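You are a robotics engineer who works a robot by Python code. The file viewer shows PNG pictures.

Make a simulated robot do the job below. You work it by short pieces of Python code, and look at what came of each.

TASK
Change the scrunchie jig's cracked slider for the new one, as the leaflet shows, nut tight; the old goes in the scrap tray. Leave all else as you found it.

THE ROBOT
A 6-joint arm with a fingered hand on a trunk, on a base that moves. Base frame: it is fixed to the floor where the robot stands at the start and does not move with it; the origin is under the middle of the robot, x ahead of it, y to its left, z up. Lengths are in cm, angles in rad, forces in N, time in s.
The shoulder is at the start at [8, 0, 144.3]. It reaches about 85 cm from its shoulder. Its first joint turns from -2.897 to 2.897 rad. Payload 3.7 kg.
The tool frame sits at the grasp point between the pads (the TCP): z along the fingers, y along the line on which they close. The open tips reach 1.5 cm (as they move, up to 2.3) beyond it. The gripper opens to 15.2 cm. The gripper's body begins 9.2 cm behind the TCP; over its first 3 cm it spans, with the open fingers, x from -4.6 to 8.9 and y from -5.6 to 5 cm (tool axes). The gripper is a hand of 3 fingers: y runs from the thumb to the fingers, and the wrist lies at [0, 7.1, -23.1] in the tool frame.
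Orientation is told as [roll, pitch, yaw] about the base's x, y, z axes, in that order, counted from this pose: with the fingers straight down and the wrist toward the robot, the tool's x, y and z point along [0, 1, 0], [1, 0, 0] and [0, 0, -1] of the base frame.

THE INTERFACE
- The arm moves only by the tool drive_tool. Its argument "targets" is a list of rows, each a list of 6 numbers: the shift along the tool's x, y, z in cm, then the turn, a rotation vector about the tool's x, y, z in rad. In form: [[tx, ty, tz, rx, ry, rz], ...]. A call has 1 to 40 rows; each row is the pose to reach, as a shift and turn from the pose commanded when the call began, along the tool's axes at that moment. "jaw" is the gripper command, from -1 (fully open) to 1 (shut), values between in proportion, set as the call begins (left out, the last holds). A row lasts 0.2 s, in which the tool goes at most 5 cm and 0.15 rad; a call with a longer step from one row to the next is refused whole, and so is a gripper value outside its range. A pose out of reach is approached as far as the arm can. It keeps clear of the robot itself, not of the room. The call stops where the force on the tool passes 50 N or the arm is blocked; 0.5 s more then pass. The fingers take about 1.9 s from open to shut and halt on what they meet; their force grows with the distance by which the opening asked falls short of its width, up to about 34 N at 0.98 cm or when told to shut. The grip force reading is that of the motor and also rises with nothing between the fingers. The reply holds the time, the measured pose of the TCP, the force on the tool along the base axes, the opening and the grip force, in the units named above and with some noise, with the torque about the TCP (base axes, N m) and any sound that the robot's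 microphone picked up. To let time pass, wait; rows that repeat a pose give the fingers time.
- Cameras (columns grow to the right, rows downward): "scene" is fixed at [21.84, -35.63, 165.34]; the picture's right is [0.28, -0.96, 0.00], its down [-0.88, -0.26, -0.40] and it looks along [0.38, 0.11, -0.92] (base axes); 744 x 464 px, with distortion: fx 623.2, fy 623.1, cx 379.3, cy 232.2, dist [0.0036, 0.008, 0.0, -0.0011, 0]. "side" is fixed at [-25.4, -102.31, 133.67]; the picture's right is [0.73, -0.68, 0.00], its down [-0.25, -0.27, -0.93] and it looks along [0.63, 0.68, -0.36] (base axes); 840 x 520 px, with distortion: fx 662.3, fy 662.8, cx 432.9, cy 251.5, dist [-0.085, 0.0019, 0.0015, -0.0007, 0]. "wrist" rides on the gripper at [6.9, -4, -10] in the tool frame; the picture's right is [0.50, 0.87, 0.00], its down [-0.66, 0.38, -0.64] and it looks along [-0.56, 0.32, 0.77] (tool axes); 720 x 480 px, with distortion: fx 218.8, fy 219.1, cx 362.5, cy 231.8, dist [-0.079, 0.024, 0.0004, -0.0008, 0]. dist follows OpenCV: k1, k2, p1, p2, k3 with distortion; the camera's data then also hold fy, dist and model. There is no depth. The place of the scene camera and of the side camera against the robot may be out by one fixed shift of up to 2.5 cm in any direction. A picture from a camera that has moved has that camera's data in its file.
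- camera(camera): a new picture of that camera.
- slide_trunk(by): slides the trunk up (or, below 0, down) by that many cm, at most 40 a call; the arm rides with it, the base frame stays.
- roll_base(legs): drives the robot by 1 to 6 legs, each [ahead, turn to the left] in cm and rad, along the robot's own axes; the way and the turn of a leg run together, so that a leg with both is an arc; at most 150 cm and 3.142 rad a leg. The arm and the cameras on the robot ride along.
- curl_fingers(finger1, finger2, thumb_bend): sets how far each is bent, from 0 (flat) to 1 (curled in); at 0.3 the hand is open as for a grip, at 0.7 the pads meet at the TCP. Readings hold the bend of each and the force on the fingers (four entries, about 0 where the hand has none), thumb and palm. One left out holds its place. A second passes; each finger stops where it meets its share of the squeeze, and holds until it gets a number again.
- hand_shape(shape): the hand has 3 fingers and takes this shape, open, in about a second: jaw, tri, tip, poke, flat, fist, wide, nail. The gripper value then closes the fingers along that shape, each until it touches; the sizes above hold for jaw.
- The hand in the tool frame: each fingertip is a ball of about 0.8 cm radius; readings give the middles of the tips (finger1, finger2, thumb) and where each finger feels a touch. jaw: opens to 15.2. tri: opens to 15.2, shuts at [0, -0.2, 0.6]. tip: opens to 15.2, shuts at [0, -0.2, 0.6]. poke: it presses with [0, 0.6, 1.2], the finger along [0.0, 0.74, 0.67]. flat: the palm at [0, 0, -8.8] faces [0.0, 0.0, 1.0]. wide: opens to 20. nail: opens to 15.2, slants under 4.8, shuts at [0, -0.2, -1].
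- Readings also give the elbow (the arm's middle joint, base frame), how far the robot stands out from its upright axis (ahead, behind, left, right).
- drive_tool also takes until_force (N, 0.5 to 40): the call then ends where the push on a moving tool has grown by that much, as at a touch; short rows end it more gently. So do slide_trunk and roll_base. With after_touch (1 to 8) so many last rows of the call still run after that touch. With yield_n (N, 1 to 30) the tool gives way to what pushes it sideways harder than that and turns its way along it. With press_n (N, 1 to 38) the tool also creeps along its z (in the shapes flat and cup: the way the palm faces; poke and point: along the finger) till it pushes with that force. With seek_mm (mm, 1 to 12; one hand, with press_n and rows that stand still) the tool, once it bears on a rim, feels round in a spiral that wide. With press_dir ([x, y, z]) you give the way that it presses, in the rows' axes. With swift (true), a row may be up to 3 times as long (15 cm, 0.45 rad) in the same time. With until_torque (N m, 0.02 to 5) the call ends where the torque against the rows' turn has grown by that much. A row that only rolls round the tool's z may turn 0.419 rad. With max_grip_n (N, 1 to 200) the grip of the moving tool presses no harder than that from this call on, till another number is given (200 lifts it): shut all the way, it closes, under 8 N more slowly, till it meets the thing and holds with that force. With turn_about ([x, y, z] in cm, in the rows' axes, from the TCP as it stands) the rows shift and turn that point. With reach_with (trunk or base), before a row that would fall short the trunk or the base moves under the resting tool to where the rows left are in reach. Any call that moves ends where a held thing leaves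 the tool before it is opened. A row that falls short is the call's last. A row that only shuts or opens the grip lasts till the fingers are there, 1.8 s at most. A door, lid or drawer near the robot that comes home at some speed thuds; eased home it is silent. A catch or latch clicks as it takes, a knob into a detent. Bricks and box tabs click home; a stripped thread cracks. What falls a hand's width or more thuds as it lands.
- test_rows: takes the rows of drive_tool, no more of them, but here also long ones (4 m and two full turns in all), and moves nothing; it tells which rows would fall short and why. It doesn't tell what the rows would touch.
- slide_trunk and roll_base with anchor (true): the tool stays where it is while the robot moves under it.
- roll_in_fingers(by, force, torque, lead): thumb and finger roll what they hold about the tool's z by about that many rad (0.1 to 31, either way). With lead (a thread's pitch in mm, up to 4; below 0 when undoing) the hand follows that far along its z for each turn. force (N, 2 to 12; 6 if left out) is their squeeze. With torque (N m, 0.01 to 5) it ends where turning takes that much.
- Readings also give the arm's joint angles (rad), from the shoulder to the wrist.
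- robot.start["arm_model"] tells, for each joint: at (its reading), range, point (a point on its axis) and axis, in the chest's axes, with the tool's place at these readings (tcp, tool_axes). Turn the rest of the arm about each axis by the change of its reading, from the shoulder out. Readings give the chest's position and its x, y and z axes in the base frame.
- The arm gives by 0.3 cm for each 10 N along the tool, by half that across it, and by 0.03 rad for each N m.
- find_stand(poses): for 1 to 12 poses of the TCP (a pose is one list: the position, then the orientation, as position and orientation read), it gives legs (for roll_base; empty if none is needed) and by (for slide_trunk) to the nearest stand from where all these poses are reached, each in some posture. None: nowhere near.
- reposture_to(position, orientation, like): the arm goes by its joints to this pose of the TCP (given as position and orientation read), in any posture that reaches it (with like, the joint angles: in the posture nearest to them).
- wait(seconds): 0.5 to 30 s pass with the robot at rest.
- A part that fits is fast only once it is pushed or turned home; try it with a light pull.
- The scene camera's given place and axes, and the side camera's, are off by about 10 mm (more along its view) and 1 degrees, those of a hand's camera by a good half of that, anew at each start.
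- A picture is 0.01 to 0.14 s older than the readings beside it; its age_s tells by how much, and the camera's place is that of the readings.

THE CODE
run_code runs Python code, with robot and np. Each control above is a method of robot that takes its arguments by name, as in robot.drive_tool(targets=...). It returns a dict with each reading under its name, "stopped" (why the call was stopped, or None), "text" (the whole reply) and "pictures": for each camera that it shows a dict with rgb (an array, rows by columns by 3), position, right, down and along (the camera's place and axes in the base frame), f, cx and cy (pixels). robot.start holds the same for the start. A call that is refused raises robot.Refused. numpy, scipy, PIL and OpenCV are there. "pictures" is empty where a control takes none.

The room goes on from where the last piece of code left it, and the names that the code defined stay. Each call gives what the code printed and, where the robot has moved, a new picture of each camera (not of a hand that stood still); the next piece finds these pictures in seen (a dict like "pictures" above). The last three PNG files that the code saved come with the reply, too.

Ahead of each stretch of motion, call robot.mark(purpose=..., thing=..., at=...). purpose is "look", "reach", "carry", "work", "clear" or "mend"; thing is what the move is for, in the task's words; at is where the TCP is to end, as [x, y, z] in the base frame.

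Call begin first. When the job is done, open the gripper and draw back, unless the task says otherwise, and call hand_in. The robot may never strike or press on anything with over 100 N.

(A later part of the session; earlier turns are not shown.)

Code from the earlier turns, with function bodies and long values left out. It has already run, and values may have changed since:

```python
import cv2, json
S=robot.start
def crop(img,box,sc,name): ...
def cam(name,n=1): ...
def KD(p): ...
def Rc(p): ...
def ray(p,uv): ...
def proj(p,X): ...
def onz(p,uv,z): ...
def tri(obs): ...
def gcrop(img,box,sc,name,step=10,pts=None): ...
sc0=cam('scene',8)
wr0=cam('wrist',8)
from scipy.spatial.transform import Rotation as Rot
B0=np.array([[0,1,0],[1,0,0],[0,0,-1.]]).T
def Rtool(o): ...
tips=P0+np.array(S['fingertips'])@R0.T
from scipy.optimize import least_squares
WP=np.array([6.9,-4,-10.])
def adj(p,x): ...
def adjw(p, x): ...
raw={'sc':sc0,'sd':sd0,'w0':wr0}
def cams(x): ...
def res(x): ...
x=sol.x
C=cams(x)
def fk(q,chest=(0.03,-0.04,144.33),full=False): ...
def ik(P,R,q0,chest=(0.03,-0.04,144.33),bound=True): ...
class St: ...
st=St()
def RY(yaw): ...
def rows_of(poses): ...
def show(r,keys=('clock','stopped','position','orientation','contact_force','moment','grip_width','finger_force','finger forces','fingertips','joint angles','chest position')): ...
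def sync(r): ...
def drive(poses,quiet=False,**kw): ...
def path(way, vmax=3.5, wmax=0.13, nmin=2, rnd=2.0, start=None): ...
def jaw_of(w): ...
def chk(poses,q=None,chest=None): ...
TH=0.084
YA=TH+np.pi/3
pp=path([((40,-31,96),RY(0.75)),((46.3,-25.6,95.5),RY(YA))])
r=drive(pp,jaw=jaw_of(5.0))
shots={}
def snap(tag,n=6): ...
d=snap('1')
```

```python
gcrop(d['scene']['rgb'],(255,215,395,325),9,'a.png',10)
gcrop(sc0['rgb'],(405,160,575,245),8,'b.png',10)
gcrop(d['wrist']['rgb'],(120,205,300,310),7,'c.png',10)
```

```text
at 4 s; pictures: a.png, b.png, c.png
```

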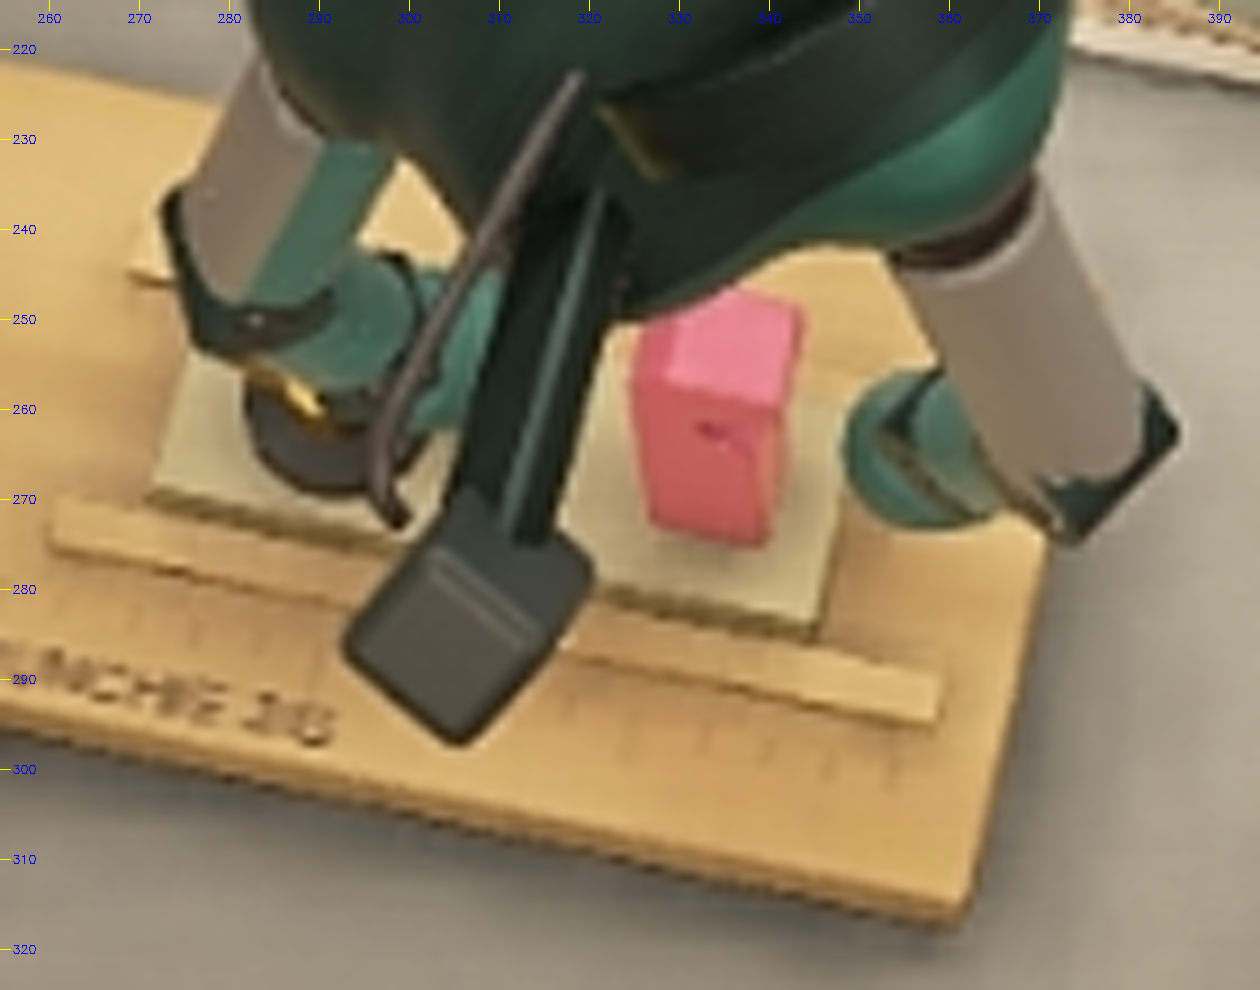

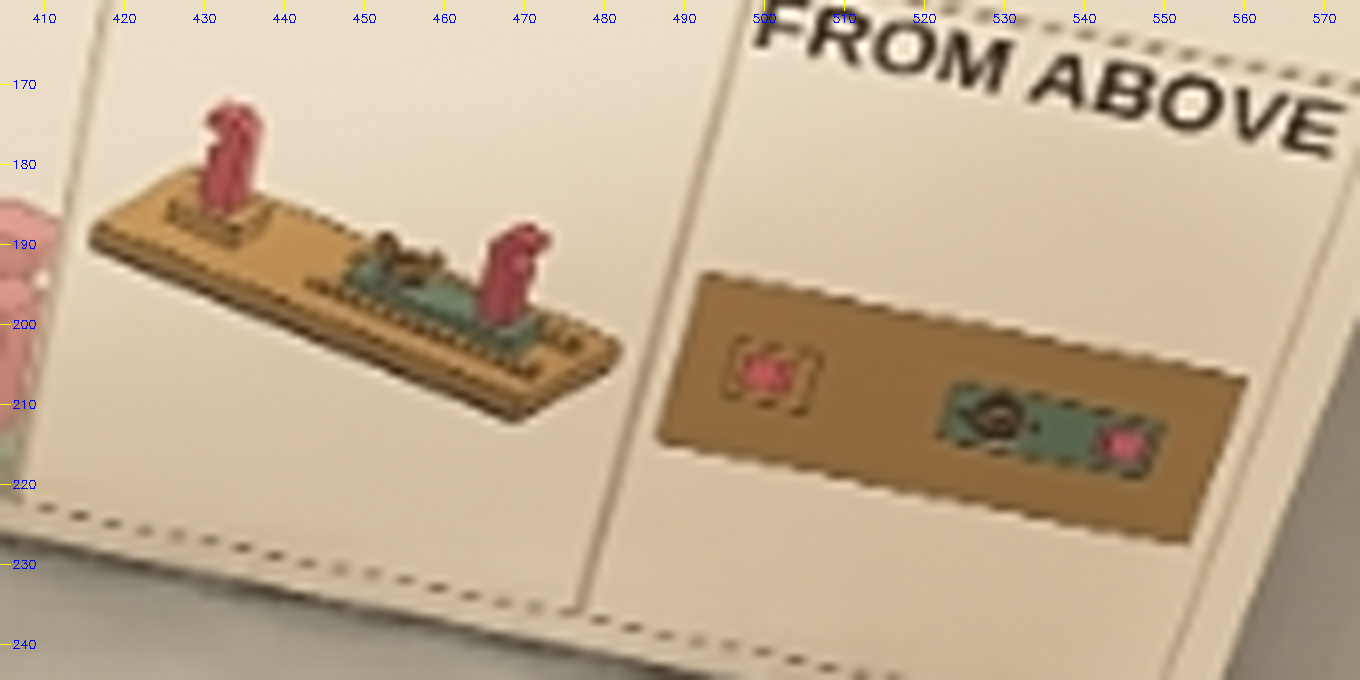

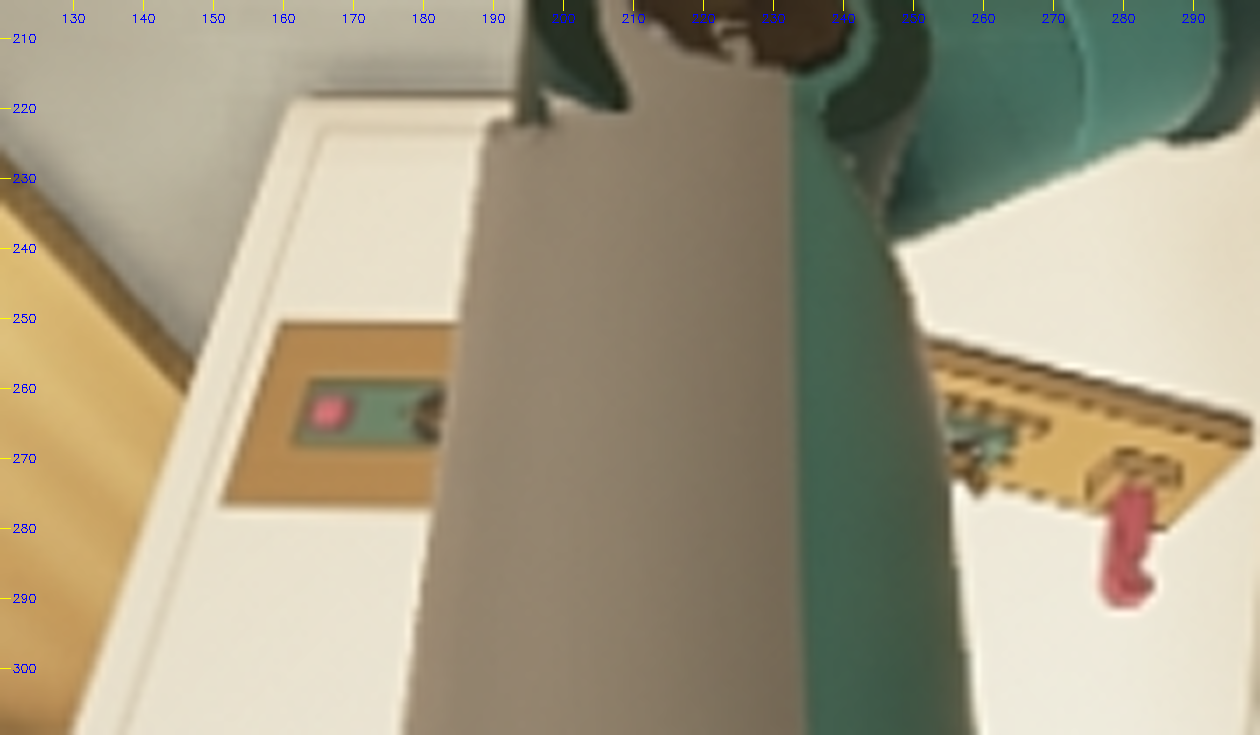

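```python
par0=dict(cx=45.6,cy=-17.6,th=0.084,bu=4.8,bv=12.6,zb=84,ri=1.75,ro=2.5,rv0=-11.4,rv1=2.5,zr=84.4,su=0,sv=-4.8,sw=1.6,sl=4.8,zs=85.4,pv=-8,pa=.8,pb=.83,zp=91.6,ph=1.2,pc=.3,kv=8.2,ka=1.9,kb=1.9,tv=-2.5,zh=87,
 nx=71,ny=9,nth=0.07,nz=83.7,nz0=82.4)
def model(p):
    c,s=np.cos(p['th']),np.sin(p['th'])
    J=lambda u,v,z:np.array([p['cx']+c*u-s*v,p['cy']+s*u+c*v,z])
    M={}
    for a,su in(('N',-1),('F',1)):
        for b,sv in(('R',-1),('L',1)):
            k=a+b
            M['b'+k]=J(su*p['bu'],sv*p['bv'],p['zb'])
            M['ro'+k]=J(su*p['ro'],p['rv0'] if sv<0 else p['rv1'],p['zr'])
            M['ri'+k]=J(su*p['ri'],p['rv0'] if sv<0 else p['rv1'],p['zr'])
            M['s'+k]=J(p['su']+su*p['sw'],p['sv']+sv*p['sl'],p['zs'])
            M['pb'+k]=J(p['su']+su*p['pa'],p['pv']+sv*p['pb'],p['zs'])
            M['pt'+k]=J(p['su']+su*p['pa'],p['pv']+(-p['ph'] if sv<0 else p['pc']),p['zp'])
            M['k'+k]=J(su*p['ka'],p['kv']+sv*p['kb'],p['zs'])
            M['kb'+k]=J(su*p['ka'],p['kv']+sv*p['kb'],p['zb'])
            M['p2'+k]=J(su*p['pa'],p['kv']+sv*p['pb'],p['zs'])
            c2,s2=np.cos(p['nth']),np.sin(p['nth']);u,v=su*p['sl'],sv*p['sw']
            M['n'+k]=np.array([p['nx']+c2*u-s2*v,p['ny']+s2*u+c2*v,p['nz0']+p['zs']-p['zb']])
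            M['nb'+k]=np.array([p['nx']+c2*u-s2*v,p['ny']+s2*u+c2*v,p['nz0']])
    M['hub']=J(0,p['tv'],p['zh'])
    return M,J
OB={'sc':{'bNL':(171.7,274.6),'bFL':(194.7,208.7),'bFR':(377,246),'bNR':(362,315.3),'sNL':(271.3,268.3),'sNR':(345,284),'sFR':(350.3,260.6),'roNR':(358.3,294.2),'riNR':(359.2,289.6),'riFR':(365.3,264),'roNL':(259.7,274.2),'riFL':(268.7,244),
 'ptNR':(340.7,259.3),'ptFR':(343.8,248.5),'ptNL':(328.6,257),'ptFL':(331.3,245.5),'pbNR':(339.3,275),'pbNL':(326.8,272.6),'p2NL':(204.7,247.3),'p2NR':(217,249.5),'p2FR':(220.3,240),'kNL':(195,252.3),'kNR':(223.2,257.8),'kFR':(230.8,235.6),'kbNR':(225,261.6),'hub':(291.2,255.8),
 'nFL':(169,34.3),'nFR':(189.3,38.6),'nNR':(168,89.3),'nNL':(146.5,85),'nbNR':(170.3,94.3),'nbFR':(191.6,43.8),'nbNL':(149.3,90)},
'sd':{'bNL':(345.4,262.4),'bNR':(446.1,299.8),'bFR':(482.1,281.4),'kNL':(366.1,253.8),'kNR':(380.3,258.4),'kFR':(392.9,253.3),'kbNR':(380.3,264.1),'sNL':(404.9,266.5),'sNR':(445.5,280.5),'sFR':(457.8,275.5),'hub':(420.5,258.3),
 'pbNR':(445,276.6),'pbNL':(438,274.6),'p2NL':(373.3,252.3),'p2NR':(379.5,254.3),'ptNR':(446.5,244.3),'nNL':(398.4,214.6),'nNR':(408,217.1),'nbNR':(408,221.9),'nFR':(436.6,207.8),'nbFR':(436.6,212.1)},
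'w0':{'bNR':(540.3,135.3),'bFR':(596,177),'sNR':(603.3,126.3),'sFR':(622.5,142.3),'roNR':(567.6,137.8),'riFR':(593.3,158),'pbNR':(622.3,121),'pbNL':(649.5,98.5)},
'w1':{'bNR':(315.6,101.7),'bNL':(591.9,109.1),'bFL':(538.8,199.5),'roNR':(328.5,130.6),'riNR':(329.5,138.6),'roNL':(468.4,133.3),'riNL':(466.3,140.9),'riFR':(331.5,173.5),'roFR':(332.1,179.5),'sNR':(348.8,142.5),'sNL':(454.1,144.5),
 'pbNR':(358.5,153.4),'pbNL':(377.1,153.6),'ptNR':(352.4,182.6),'ptFR':(352.4,201.1),'ptNL':(374,184.1),'ptFL':(373.6,202.3),'kNR':(519.5,147.8),'kNL':(557.3,148.1),'kFR':(505.8,178.9),'kbNR':(512.3,143.4),'kbFR':(499.8,173.3),'p2NR':(526.9,157.5),'p2NL':(542.9,157.8),'p2FR':(519.9,171.4),'hub':(429.8,168.5)}}
FREE={'leafTR':{'sc':(632,48),'sd':(671.5,147.5)},'leafBR':{'sc':(553,255.5),'sd':(617,320.5),'w1':(161,218.7)},'trayNL':{'sc':(87.7,162.5),'sd':(341.5,227),'w1':(640,224.7)}}
raw['w1']=shots['1']['wrist']
def tipsw(r): return np.array(r['position'])+np.array(r['fingertips'])@Rtool(r['orientation']).T
t1=tipsw(shots['1']['r'])
known=[('sd',(416.3,264),tips[0],(.7,1.5)),('sd',(488.5,294),tips[1],(.7,1.5)),('sd',(379.3,306),tips[2],(.7,1.5)),('sc',(500.5,420),tips[1],(3,2)),
('w0',(509.5,153),tips[0],(3,3)),('w0',(360,295),tips[1],(.7,3)),('w0',(212,150),tips[2],(3,3)),
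('sd',(425.8,225.1),t1[0],(1.2,1.2)),('sd',(451.6,232.6),t1[2],(.8,1.2)),('sc',(357.8,264.5),t1[2],(2,1.5)),('w1',(360,252),t1[1],(.7,3))]
pk=list(par0)
def fit(verbose=True):
    global C,PAR,M,J,xs
    fn=list(FREE); wk=[k for k in raw if k.startswith('w')]
    n0=18;n1=n0+len(pk);n2=n1+3*len(fn)
    def cams2(x):
        C=cams(x)
        for i,k in enumerate(wk): C[k]=adj(C[k],x[n2+6*i:n2+6*i+6])
        return C
    def res(x,det=False):
        C=cams2(x);p=dict(zip(pk,x[n0:n1]));M,J=model(p);r=[]
        for c,o in OB.items():
            e=proj(C[c],[M[k] for k in o])-np.array(list(o.values()))
            if det: print(c,'rms',np.sqrt((e**2).mean()).round(2),{k:v.round(1).tolist() for k,v in zip(o,e) if np.abs(v).max()>1})
            r+=list(e.ravel()/0.5)
        for i,n in enumerate(fn):
            for c,uv in FREE[n].items(): r+=list((proj(C[c],x[n1+3*i:n1+3*i+3])[0]-uv)/1.0)
        for c,uv,P,s in known:
            e=proj(C[c],P)[0]-uv; r+=list(e/np.array(s))
            if det: print('  tip',c,e.round(1))
        r+=list(x[0:3]/2)+list(x[3:6]/0.015)+list(x[6:9]/2)+list(x[9:12]/0.015)+list(x[12:15]/0.4)+list(x[15:18]/0.008)
        r+=list((x[n0:n1]-np.array([par0[k] for k in pk]))/5)
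        r+=list((x[n2:].reshape(-1,6)/np.array([.02,.02,.02,.001,.001,.001])).ravel())
        return np.array(r)
    x0=np.r_[x[:18],[par0[k] for k in pk],np.concatenate([tri([(raw[c],uv) for c,uv in FREE[n].items()])[0] for n in fn]),np.zeros(6*len(wk))]
    s=least_squares(res,x0,loss='soft_l1',x_scale='jac'); xs=s.x
    C=cams2(xs);PAR=dict(zip(pk,xs[n0:n1]));M,J=model(PAR)
    sd=np.sqrt(np.diag(np.linalg.inv(s.jac.T@s.jac)))
    print(xs[:18].reshape(3,6)); print(sd[12:18])
    print({k:(round(float(v),3),round(float(e),3)) for (k,v),e in zip(PAR.items(),sd[n0:n1])})
    if verbose: res(xs,True)
fit()
print('peg',J(PAR['su'],PAR['pv'],PAR['zs']),'stud',M['hub'])
```

```text
[[-0.051 -1.647 -2.062 -0.022  0.01   0.008]
 [-1.909 -1.34  -1.173  0.013  0.018  0.   ]
 [-0.187  0.28  -0.382  0.005  0.019 -0.005]]
[0.077 0.109 0.136 0.005 0.004 0.003]
{'cx': (45.845, 0.095), 'cy': (-16.795, 0.083), 'th': (0.089, 0.003), 'bu': (4.934, 0.034), 'bv': (12.974, 0.07), 'zb': (83.921, 0.175), 'ri': (1.818, 0.029), 'ro': (2.529, 0.03), 'rv0': (-11.949, 0.071), 'rv1': (1.459, 0.046), 'zr': (84.324, 0.174), 'su': (-0.016, 0.033), 'sv': (-5.062, 0.045), 'sw': (1.676, 0.026), 'sl': (4.97, 0.035), 'zs': (85.325, 0.167), 'pv': (-8.221, 0.056), 'pa': (0.725, 0.017), 'pb': (0.86, 0.018), 'zp': (91.674, 0.148), 'ph': (1.305, 0.043), 'pc': (0.275, 0.046), 'kv': (8.516, 0.058), 'ka': (1.657, 0.024), 'kb': (1.974, 0.03), 'tv': (-2.53, 0.057), 'zh': (87.035, 0.174), 'nx': (71.936, 0.327), 'ny': (10.898, 0.342), 'nth': (0.078, 0.007), 'nz': (83.7, 5.0), 'nz0': (81.901, 0.4)}
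sc rms 0.28 {}
sd rms 0.47 {'pbNR': [0.0, 1.0]}
w0 rms 0.54 {'sFR': [1.2, 0.7]}
w1 rms 0.38 {'ptNR': [-0.1, 1.4]}
  tip sd [0.4 0.4]
  tip sd [-1.3 -0.1]
  tip sd [ 1.6 -0.3]
  tip sc [-4.5  1.7]
  tip w0 [-6.2  2. ]
  tip w0 [-0.7  1.8]
  tip w0 [6.2 0.9]
  tip sd [ 0.9 -0.6]
  tip sd [ 0.1 -0.7]
  tip sc [-1.4 -1.7]
  tip w1 [ 0.5 -0.5]
peg [ 46.562 -24.984  85.325] stud [ 46.071 -19.315  87.035]
at 4 s; pictures: none, as the robot has not moved
```

```python
TH=0.089; YA=TH+np.pi/3
U=np.array([np.cos(TH),np.sin(TH),0]);V=np.array([-np.sin(TH),np.cos(TH),0]);Z=np.array([0,0,1.])
G=J(PAR['su'],PAR['pv'],88.4)-0.25*U
robot.mark(purpose='reach',thing="hook peg in the cracked slider",at=G.round(2).tolist())
pp=path([(G+5*Z,RY(YA)),(G,RY(YA))],vmax=1.8,rnd=1)
r=drive(pp+[pp[-1]],jaw=jaw_of(3.8))
def snap(tag,n=6):
    d={c:cam(c,n) for c in('scene','side','wrist')}
    d['r']=st.r; shots[tag]=d; return d
def tcp_of(p):
    # tool pose from the wrist picture's camera pose
    Cm=Rc(wr0)@Rtool(S['orientation']); R=Rc(p).T@Cm
    return np.array(p['position'])-R@WP,R
d=snap('2'); P,R=tcp_of(d['wrist']); print(G,P,Rot.from_matrix(R@B0.T).as_euler('xyz'))
def wadj(p): return adjw(p,xs[12:18])
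gcrop(d['wrist']['rgb'],(280,110,520,290),6,'a.png',10,proj(wadj(d['wrist']),list(M.values())))
```

```text
clock=5.4; stopped=None; position=[46.41, -24.95, 88.29]; orientation=[-0.001, 0.004, 1.136]; contact_force=[-0.1, 0.1, 0.2]; moment=[0.0, -0.03, 0.02]; grip_width=3.98; finger_force=0.0; finger forces=[0.0, 0.1, 0.0, 0.0, 0.0, 0.0]; fingertips=[[2.44, 1.43, 0.62], [-2.41, 1.37, 0.64], [0.03, -2.77, 0.65]]; joint angles=[0.421, 0.496, 0.0, 1.028, -0.702, -1.545, -1.531]; chest position=[0.04, -0.03, 144.33]
  >> ["joints allow a turn about the tool's z of: [0.873, -1.222]"]
[ 46.313 -25.006  88.4  ] [ 46.332 -24.936  88.183] [0.    0.002 1.139]
at 5 s; pictures: scene, wrist, side, a.png
```

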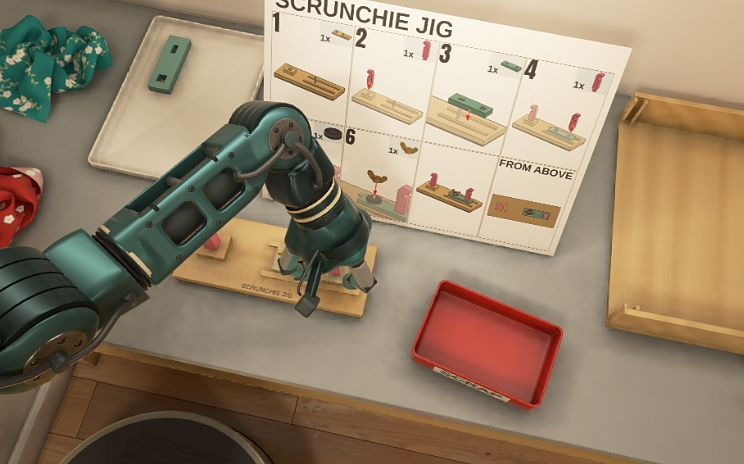

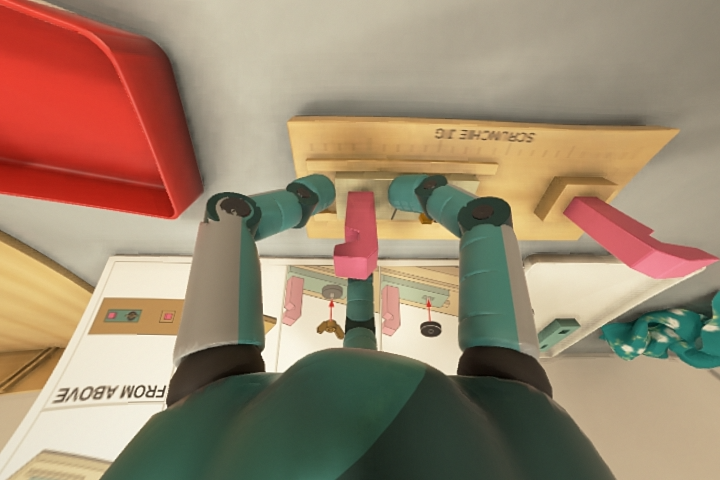

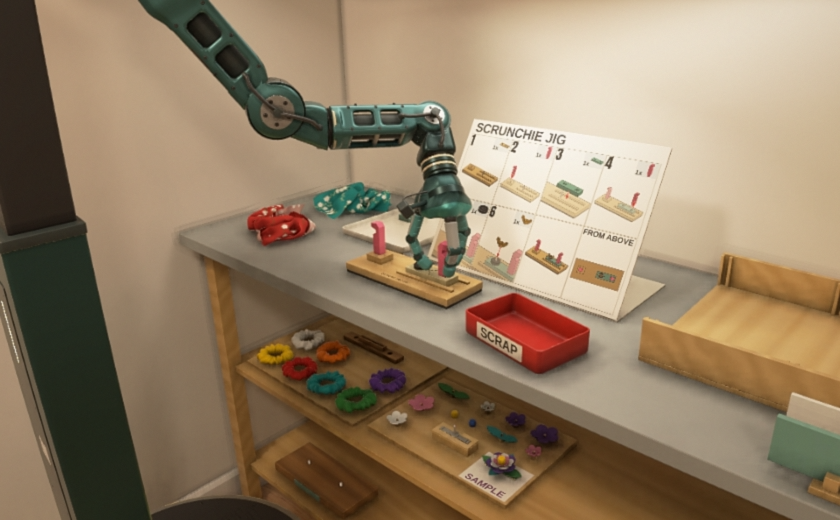

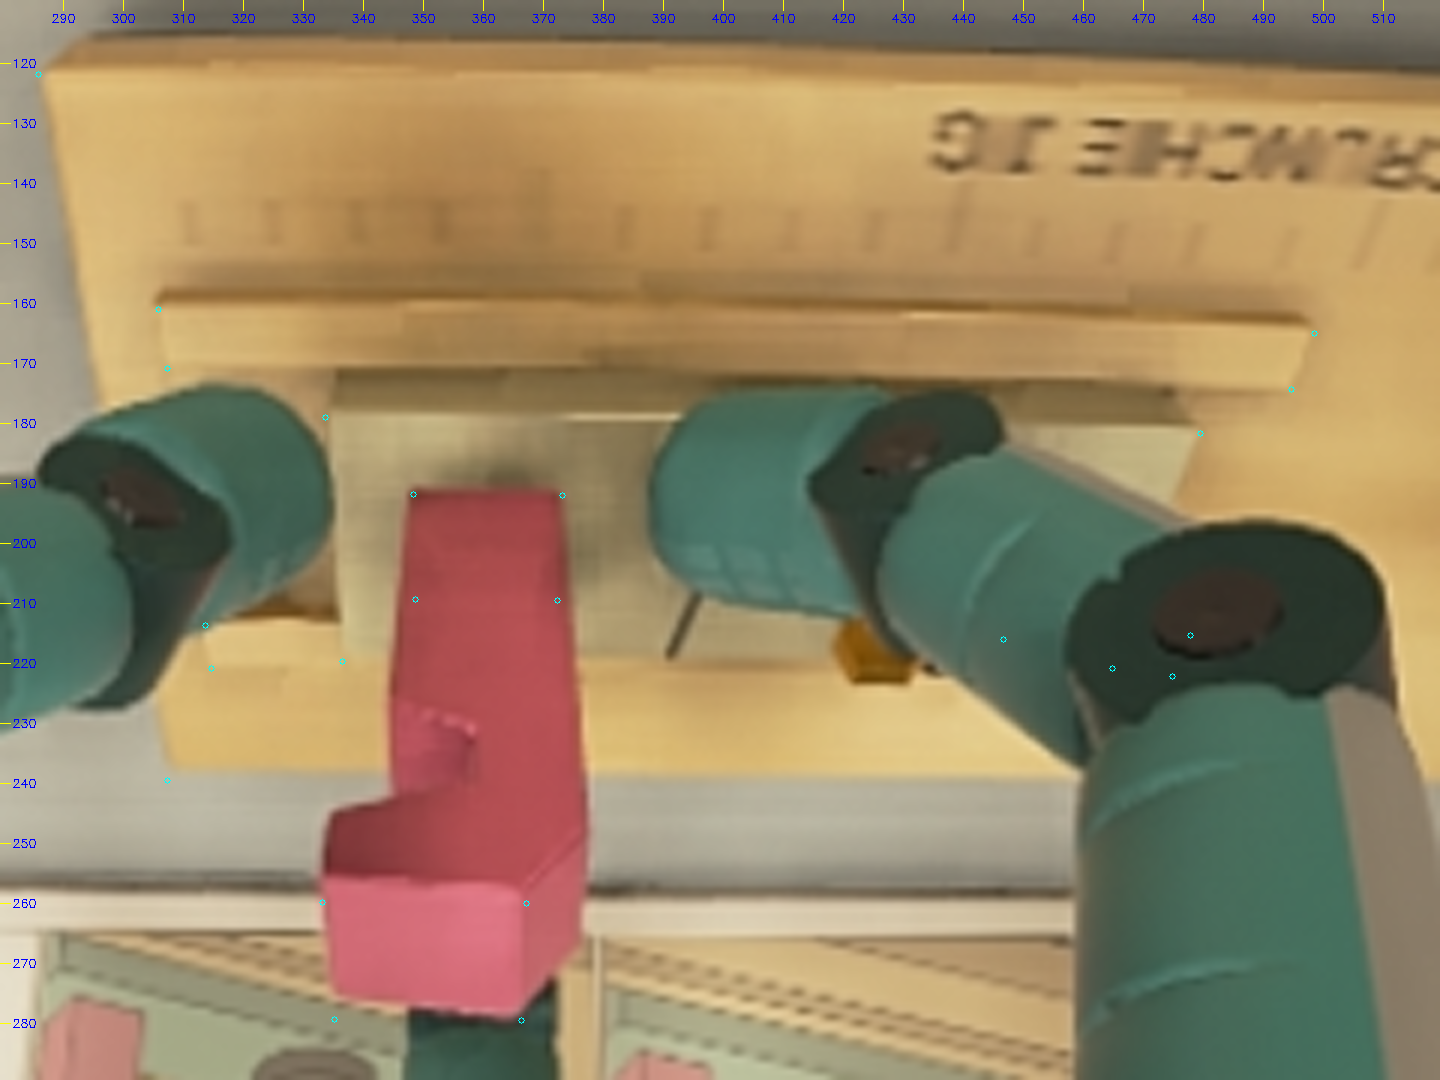

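```python
def off(r,p):
    R=Rtool(r['orientation']); return R.T@(np.array(p['position'])-r['position']), Rot.from_matrix((Rc(p)@R)@(Rc(wr0)@Rtool(S['orientation'])).T).as_rotvec()
print(off(S,S['pictures']['wrist']),off(S,wr0))
for t in '12':
    r=shots[t]['r']; print(t,list(r['pictures']))
    if 'wrist' in r['pictures']: print(off(r,r['pictures']['wrist']),r['pictures']['wrist']['position'])
    print(off(r,shots[t]['wrist']),shots[t]['wrist']['position'])
for i in range(3):
    q=robot.camera(camera='wrist'); print(q['pictures']['wrist']['position'],q['pictures']['wrist']['along'],q.keys())
print(fk(np.array(r['joint angles']))[0])
```

```text
(array([ 6.884, -3.973, -9.754]), array([-0.,  0.,  0.])) (array([ 6.884, -3.973, -9.754]), array([-0.,  0.,  0.]))
1 []
(array([  6.836,  -3.956, -10.054]), array([ 0.002, -0.003,  0.001])) [ 38.55 -26.27 105.53]
2 []
(array([ 6.952, -4.067, -9.891]), array([ 0.   , -0.004,  0.001])) [ 38.4  -25.67  98.19]
[ 38.4  -25.67  98.19] [ 0.64   0.056 -0.766] dict_keys(['stopped', 'text', 'taken', 'pictures'])
[ 38.4  -25.67  98.19] [ 0.64   0.056 -0.766] dict_keys(['stopped', 'text', 'taken', 'pictures'])
[ 38.4  -25.67  98.19] [ 0.64   0.056 -0.766] dict_keys(['stopped', 'text', 'taken', 'pictures'])
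[ 46.34  -25.023  88.234]
at 5 s; pictures: none, as the robot has not moved
```

```python
r=robot.wait(seconds=0.5); show(r); st.r=r
q=cam('wrist',4); print(q['position'],off(r,q))
a=cv2.cvtColor(q['rgb'],cv2.COLOR_RGB2GRAY).astype(np.float32);b=cv2.cvtColor(shots['2']['wrist']['rgb'],cv2.COLOR_RGB2GRAY).astype(np.float32)
print(cv2.phaseCorrelate(a[90:170,270:700],b[90:170,270:700]))
```

```text
clock=5.9; stopped=None; position=[46.4, -24.94, 88.3]; orientation=[-0.001, 0.004, 1.136]; contact_force=[-0.6, 0.3, 0.3]; moment=[0.0, 0.01, 0.01]; grip_width=3.98; finger_force=0.0; finger forces=[0.0, 0.0, 0.0, 0.0, 0.0, 0.0]; fingertips=[[2.44, 1.43, 0.62], [-2.41, 1.37, 0.64], [0.03, -2.77, 0.65]]; joint angles=[0.421, 0.496, 0.0, 1.03, -0.702, -1.546, -1.531]; chest position=[0.03, -0.03, 144.33]
  >> ['mean force: [0.3, -0.03, 0.06]']
[ 38.38 -25.66  98.2 ] (array([ 6.961, -4.071, -9.891]), array([ 0.   , -0.004,  0.001]))
((0.02204022354544577, -0.038972880812366384), 0.9825446581398999)
at 6 s; pictures: scene, wrist, side
```

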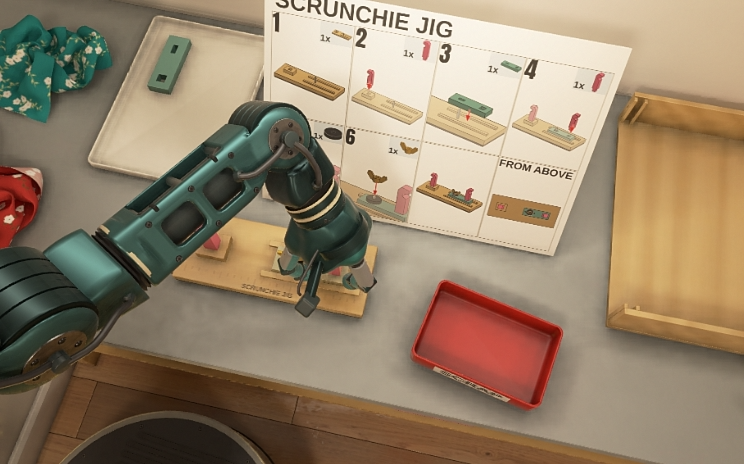

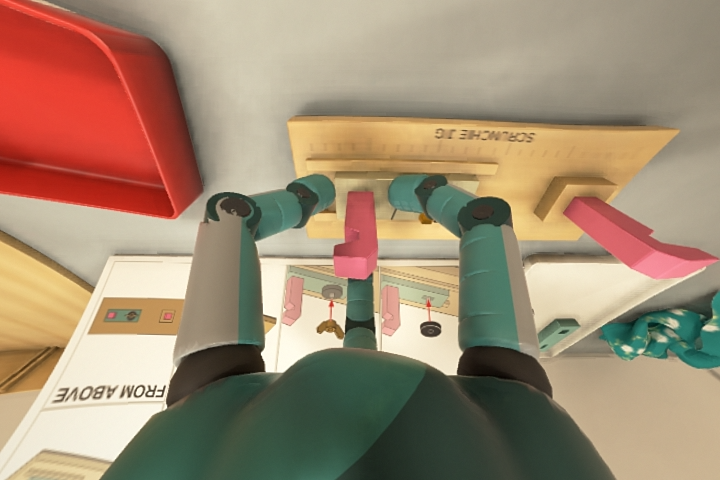

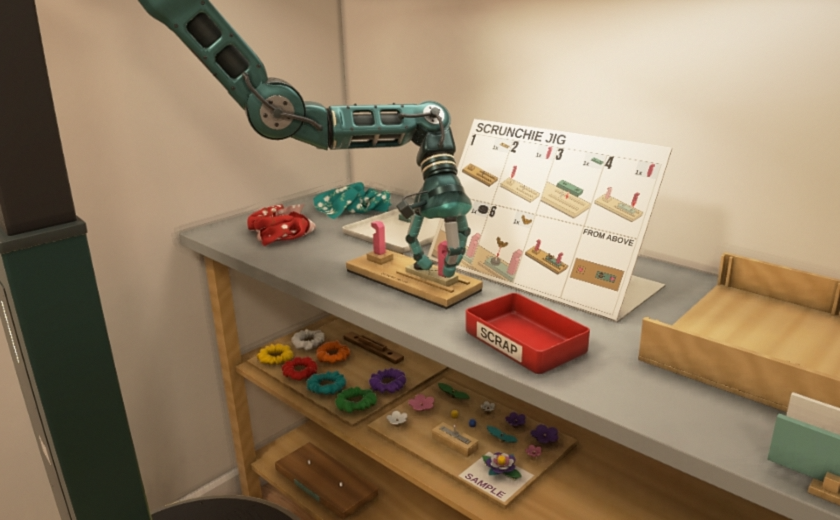

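```python
robot.mark(purpose='work',thing="hook peg: pull out of the cracked slider",at=(G+3*Z).round(2).tolist())
r=drive([(st.P,st.R)],jaw=1,max_grip_n=16); print(r['text'])
d=snap('3')
gcrop(d['wrist']['rgb'],(280,110,520,290),6,'a.png',10)
gcrop(shots['2']['wrist']['rgb'],(500,110,720,290),6,'b.png',10,proj(wadj(shots['2']['wrist']),list(M.values())))
```

```text
clock=7.5; stopped=None; position=[46.39, -24.97, 88.27]; orientation=[-0.001, 0.004, 1.136]; contact_force=[-0.9, -1.1, 0.2]; moment=[-0.02, 0.05, 0.06]; grip_width=1.68; finger_force=16.1; finger forces=[10.6, 11.6, 0.0, 0.0, 12.0, 0.0]; fingertips=[[1.52, 0.89, 0.55], [-1.56, 0.87, 0.61], [0.07, -1.3, 0.44]]; joint angles=[0.421, 0.496, 0.0, 1.03, -0.702, -1.545, -1.531]; chest position=[0.05, -0.06, 144.33]
  >> ['mean force: [-0.1, -0.33, 0.35]', 'touch: [[0.86, 0.77, 0.53], [-0.96, 0.59, 0.47], [0.11, -0.83, 0.62]]', "joints allow a turn about the tool's z of: [0.873, -1.222]"]
clock: 7.5
position: [46.39, -24.97, 88.27]
orientation: [-0.001, 0.004, 1.136]
contact_force: [-0.9, -1.1, 0.2]
mean force: [-0.1, -0.33, 0.35]
moment: [-0.02, 0.05, 0.06]
grip_width: 1.68
finger_force: 16.1
shape: tip
bend: [0.66, 0.66, 0.66]
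finger forces: [10.6, 11.6, 0.0, 0.0, 12.0, 0.0]
fingertips: [[1.52, 0.89, 0.55], [-1.56, 0.87, 0.61], [0.07, -1.3, 0.44]]
touch: [[0.86, 0.77, 0.53], [-0.96, 0.59, 0.47], [0.11, -0.83, 0.62]]
joint angles: [0.421, 0.496, 0.0, 1.03, -0.702, -1.545, -1.531]
elbow: [25.3, -8.02, 115.71]
joints allow a turn about the tool's z of: [0.873, -1.222]
trunk travel left (down, up): [-80.3, 3.7]
robot x, y, heading: [0.07, -0.19, 0.001]
stands out: [54.7, 26.8, 30.4, 31.0]
chest position: [0.05, -0.06, 144.33]
chest axes: [[1.0, -0.0001, -0.0002], [0.0001, 1.0, 0.0003], [0.0002, -0.0003, 1.0]]
at 8 s; pictures: scene, wrist, side, a.png, b.png
```

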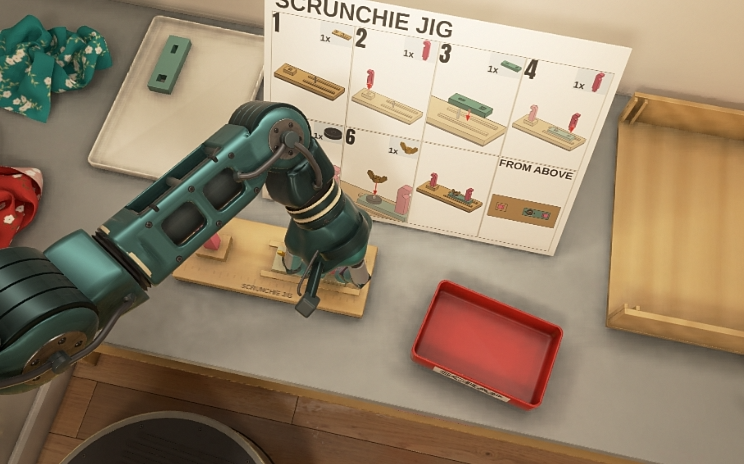

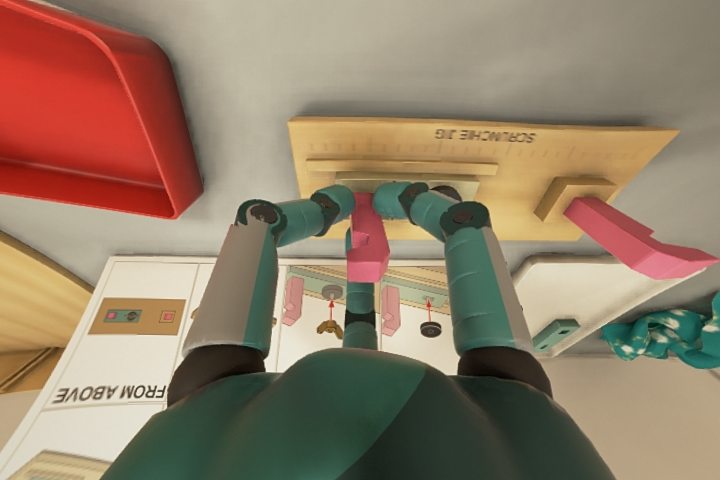

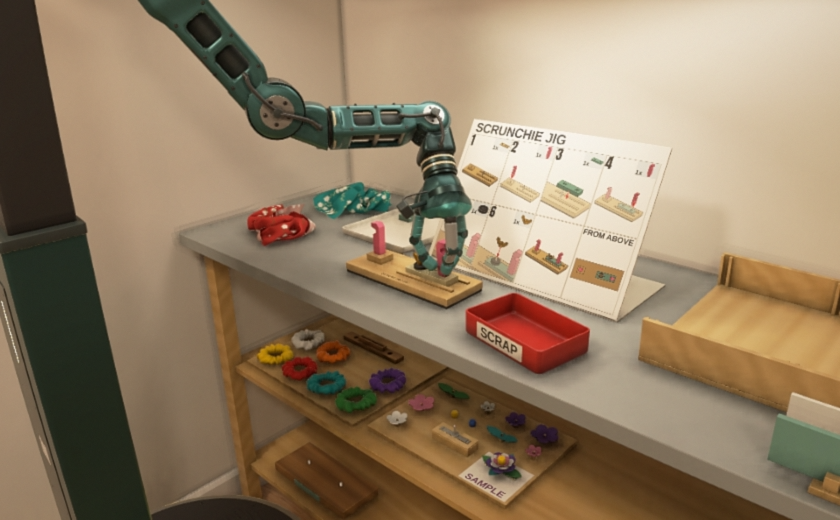

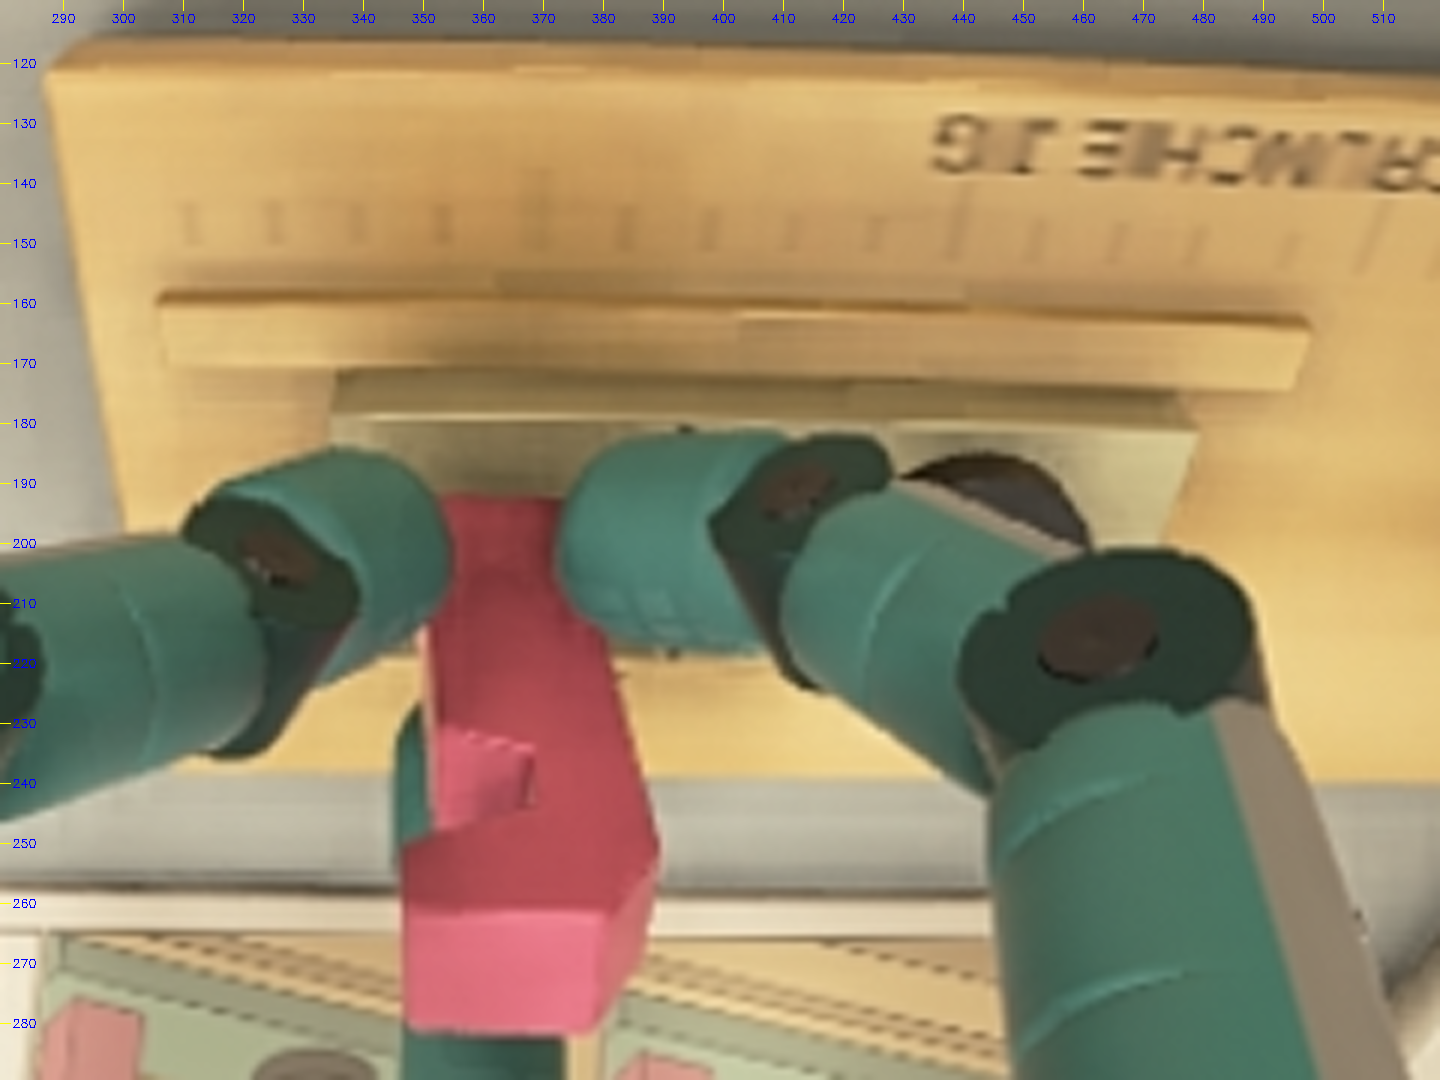

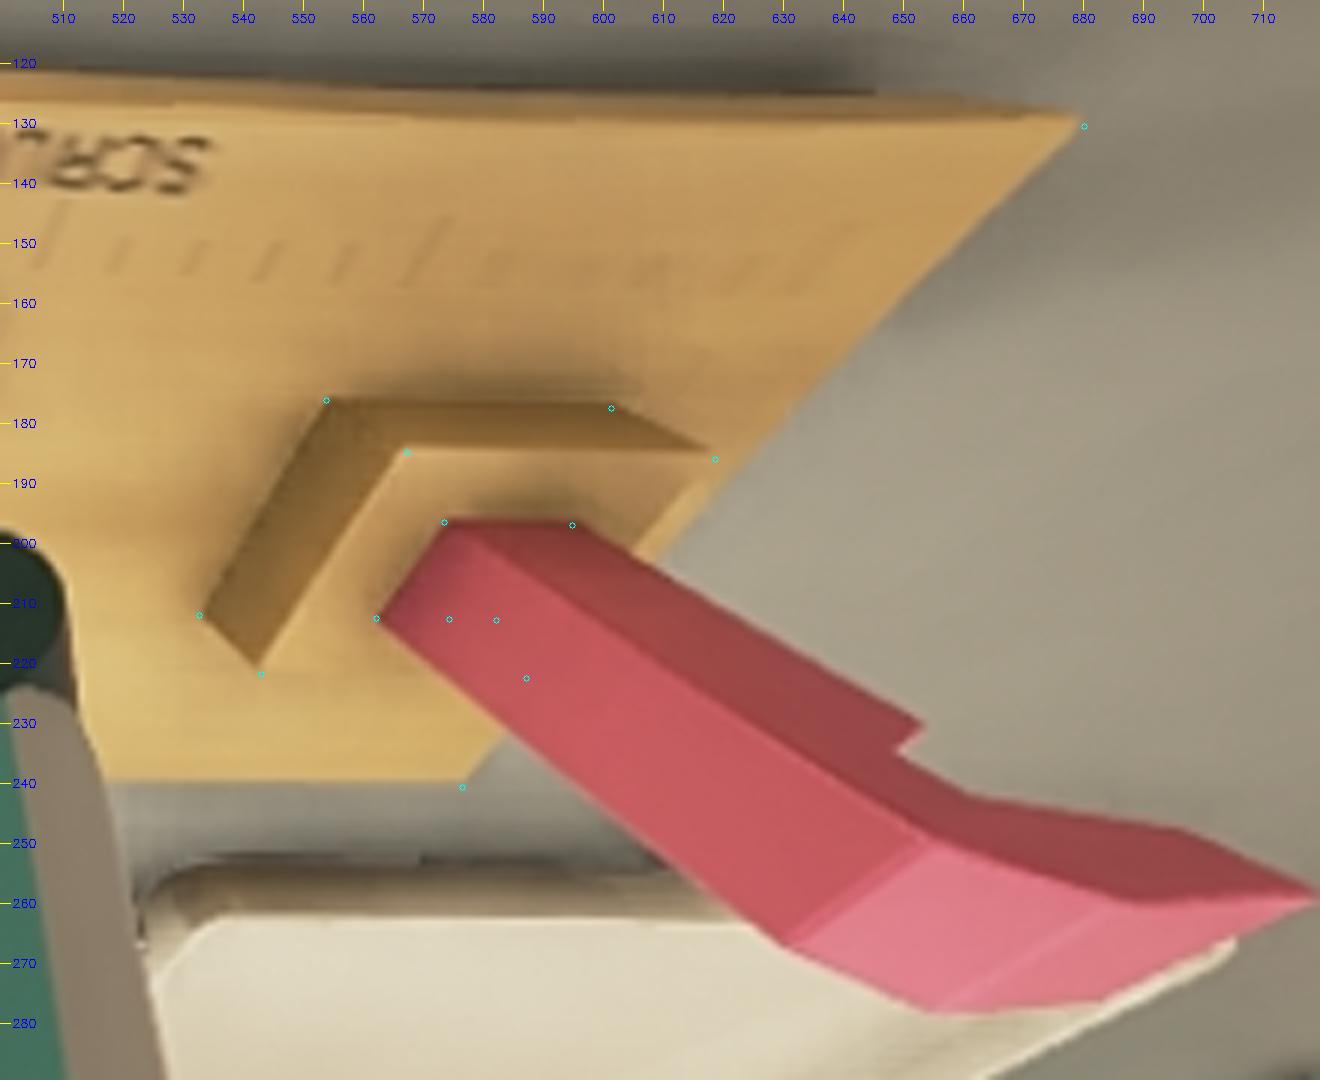

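```python
P0=st.P.copy()
r=drive([(P0+Z*z,st.R) for z in (0.15,0.35,0.6,0.9,1.3,1.8,2.3,2.7,3.0)],until_force=9)
d=snap('4')
gcrop(d['wrist']['rgb'],(280,110,520,290),6,'a.png',10)
gcrop(d['side']['rgb'],(390,200,500,310),9,'b.png',10)
```

```text
clock=9.8; stopped=None; position=[46.46, -24.99, 91.25]; orientation=[-0.001, 0.004, 1.136]; contact_force=[0.5, 1.3, 0.2]; moment=[0.0, -0.02, 0.03]; grip_width=1.73; finger_force=11.1; finger forces=[10.0, 11.3, 0.0, 0.1, 2.6, 0.1]; fingertips=[[1.35, 0.79, 0.42], [-1.41, 0.78, 0.48], [0.02, -0.89, 0.34]]; joint angles=[0.421, 0.485, 0.0, 1.168, -0.703, -1.641, -1.613]; chest position=[0.05, -0.05, 144.33]
  >> ['touch: [[0.79, 0.86, 0.37], [-0.81, 0.81, 0.5], [0.0, -0.18, 0.36]]', "joints allow a turn about the tool's z of: [4.712, -1.222]"]
at 10 s; pictures: scene, wrist, side, a.png, b.png
```

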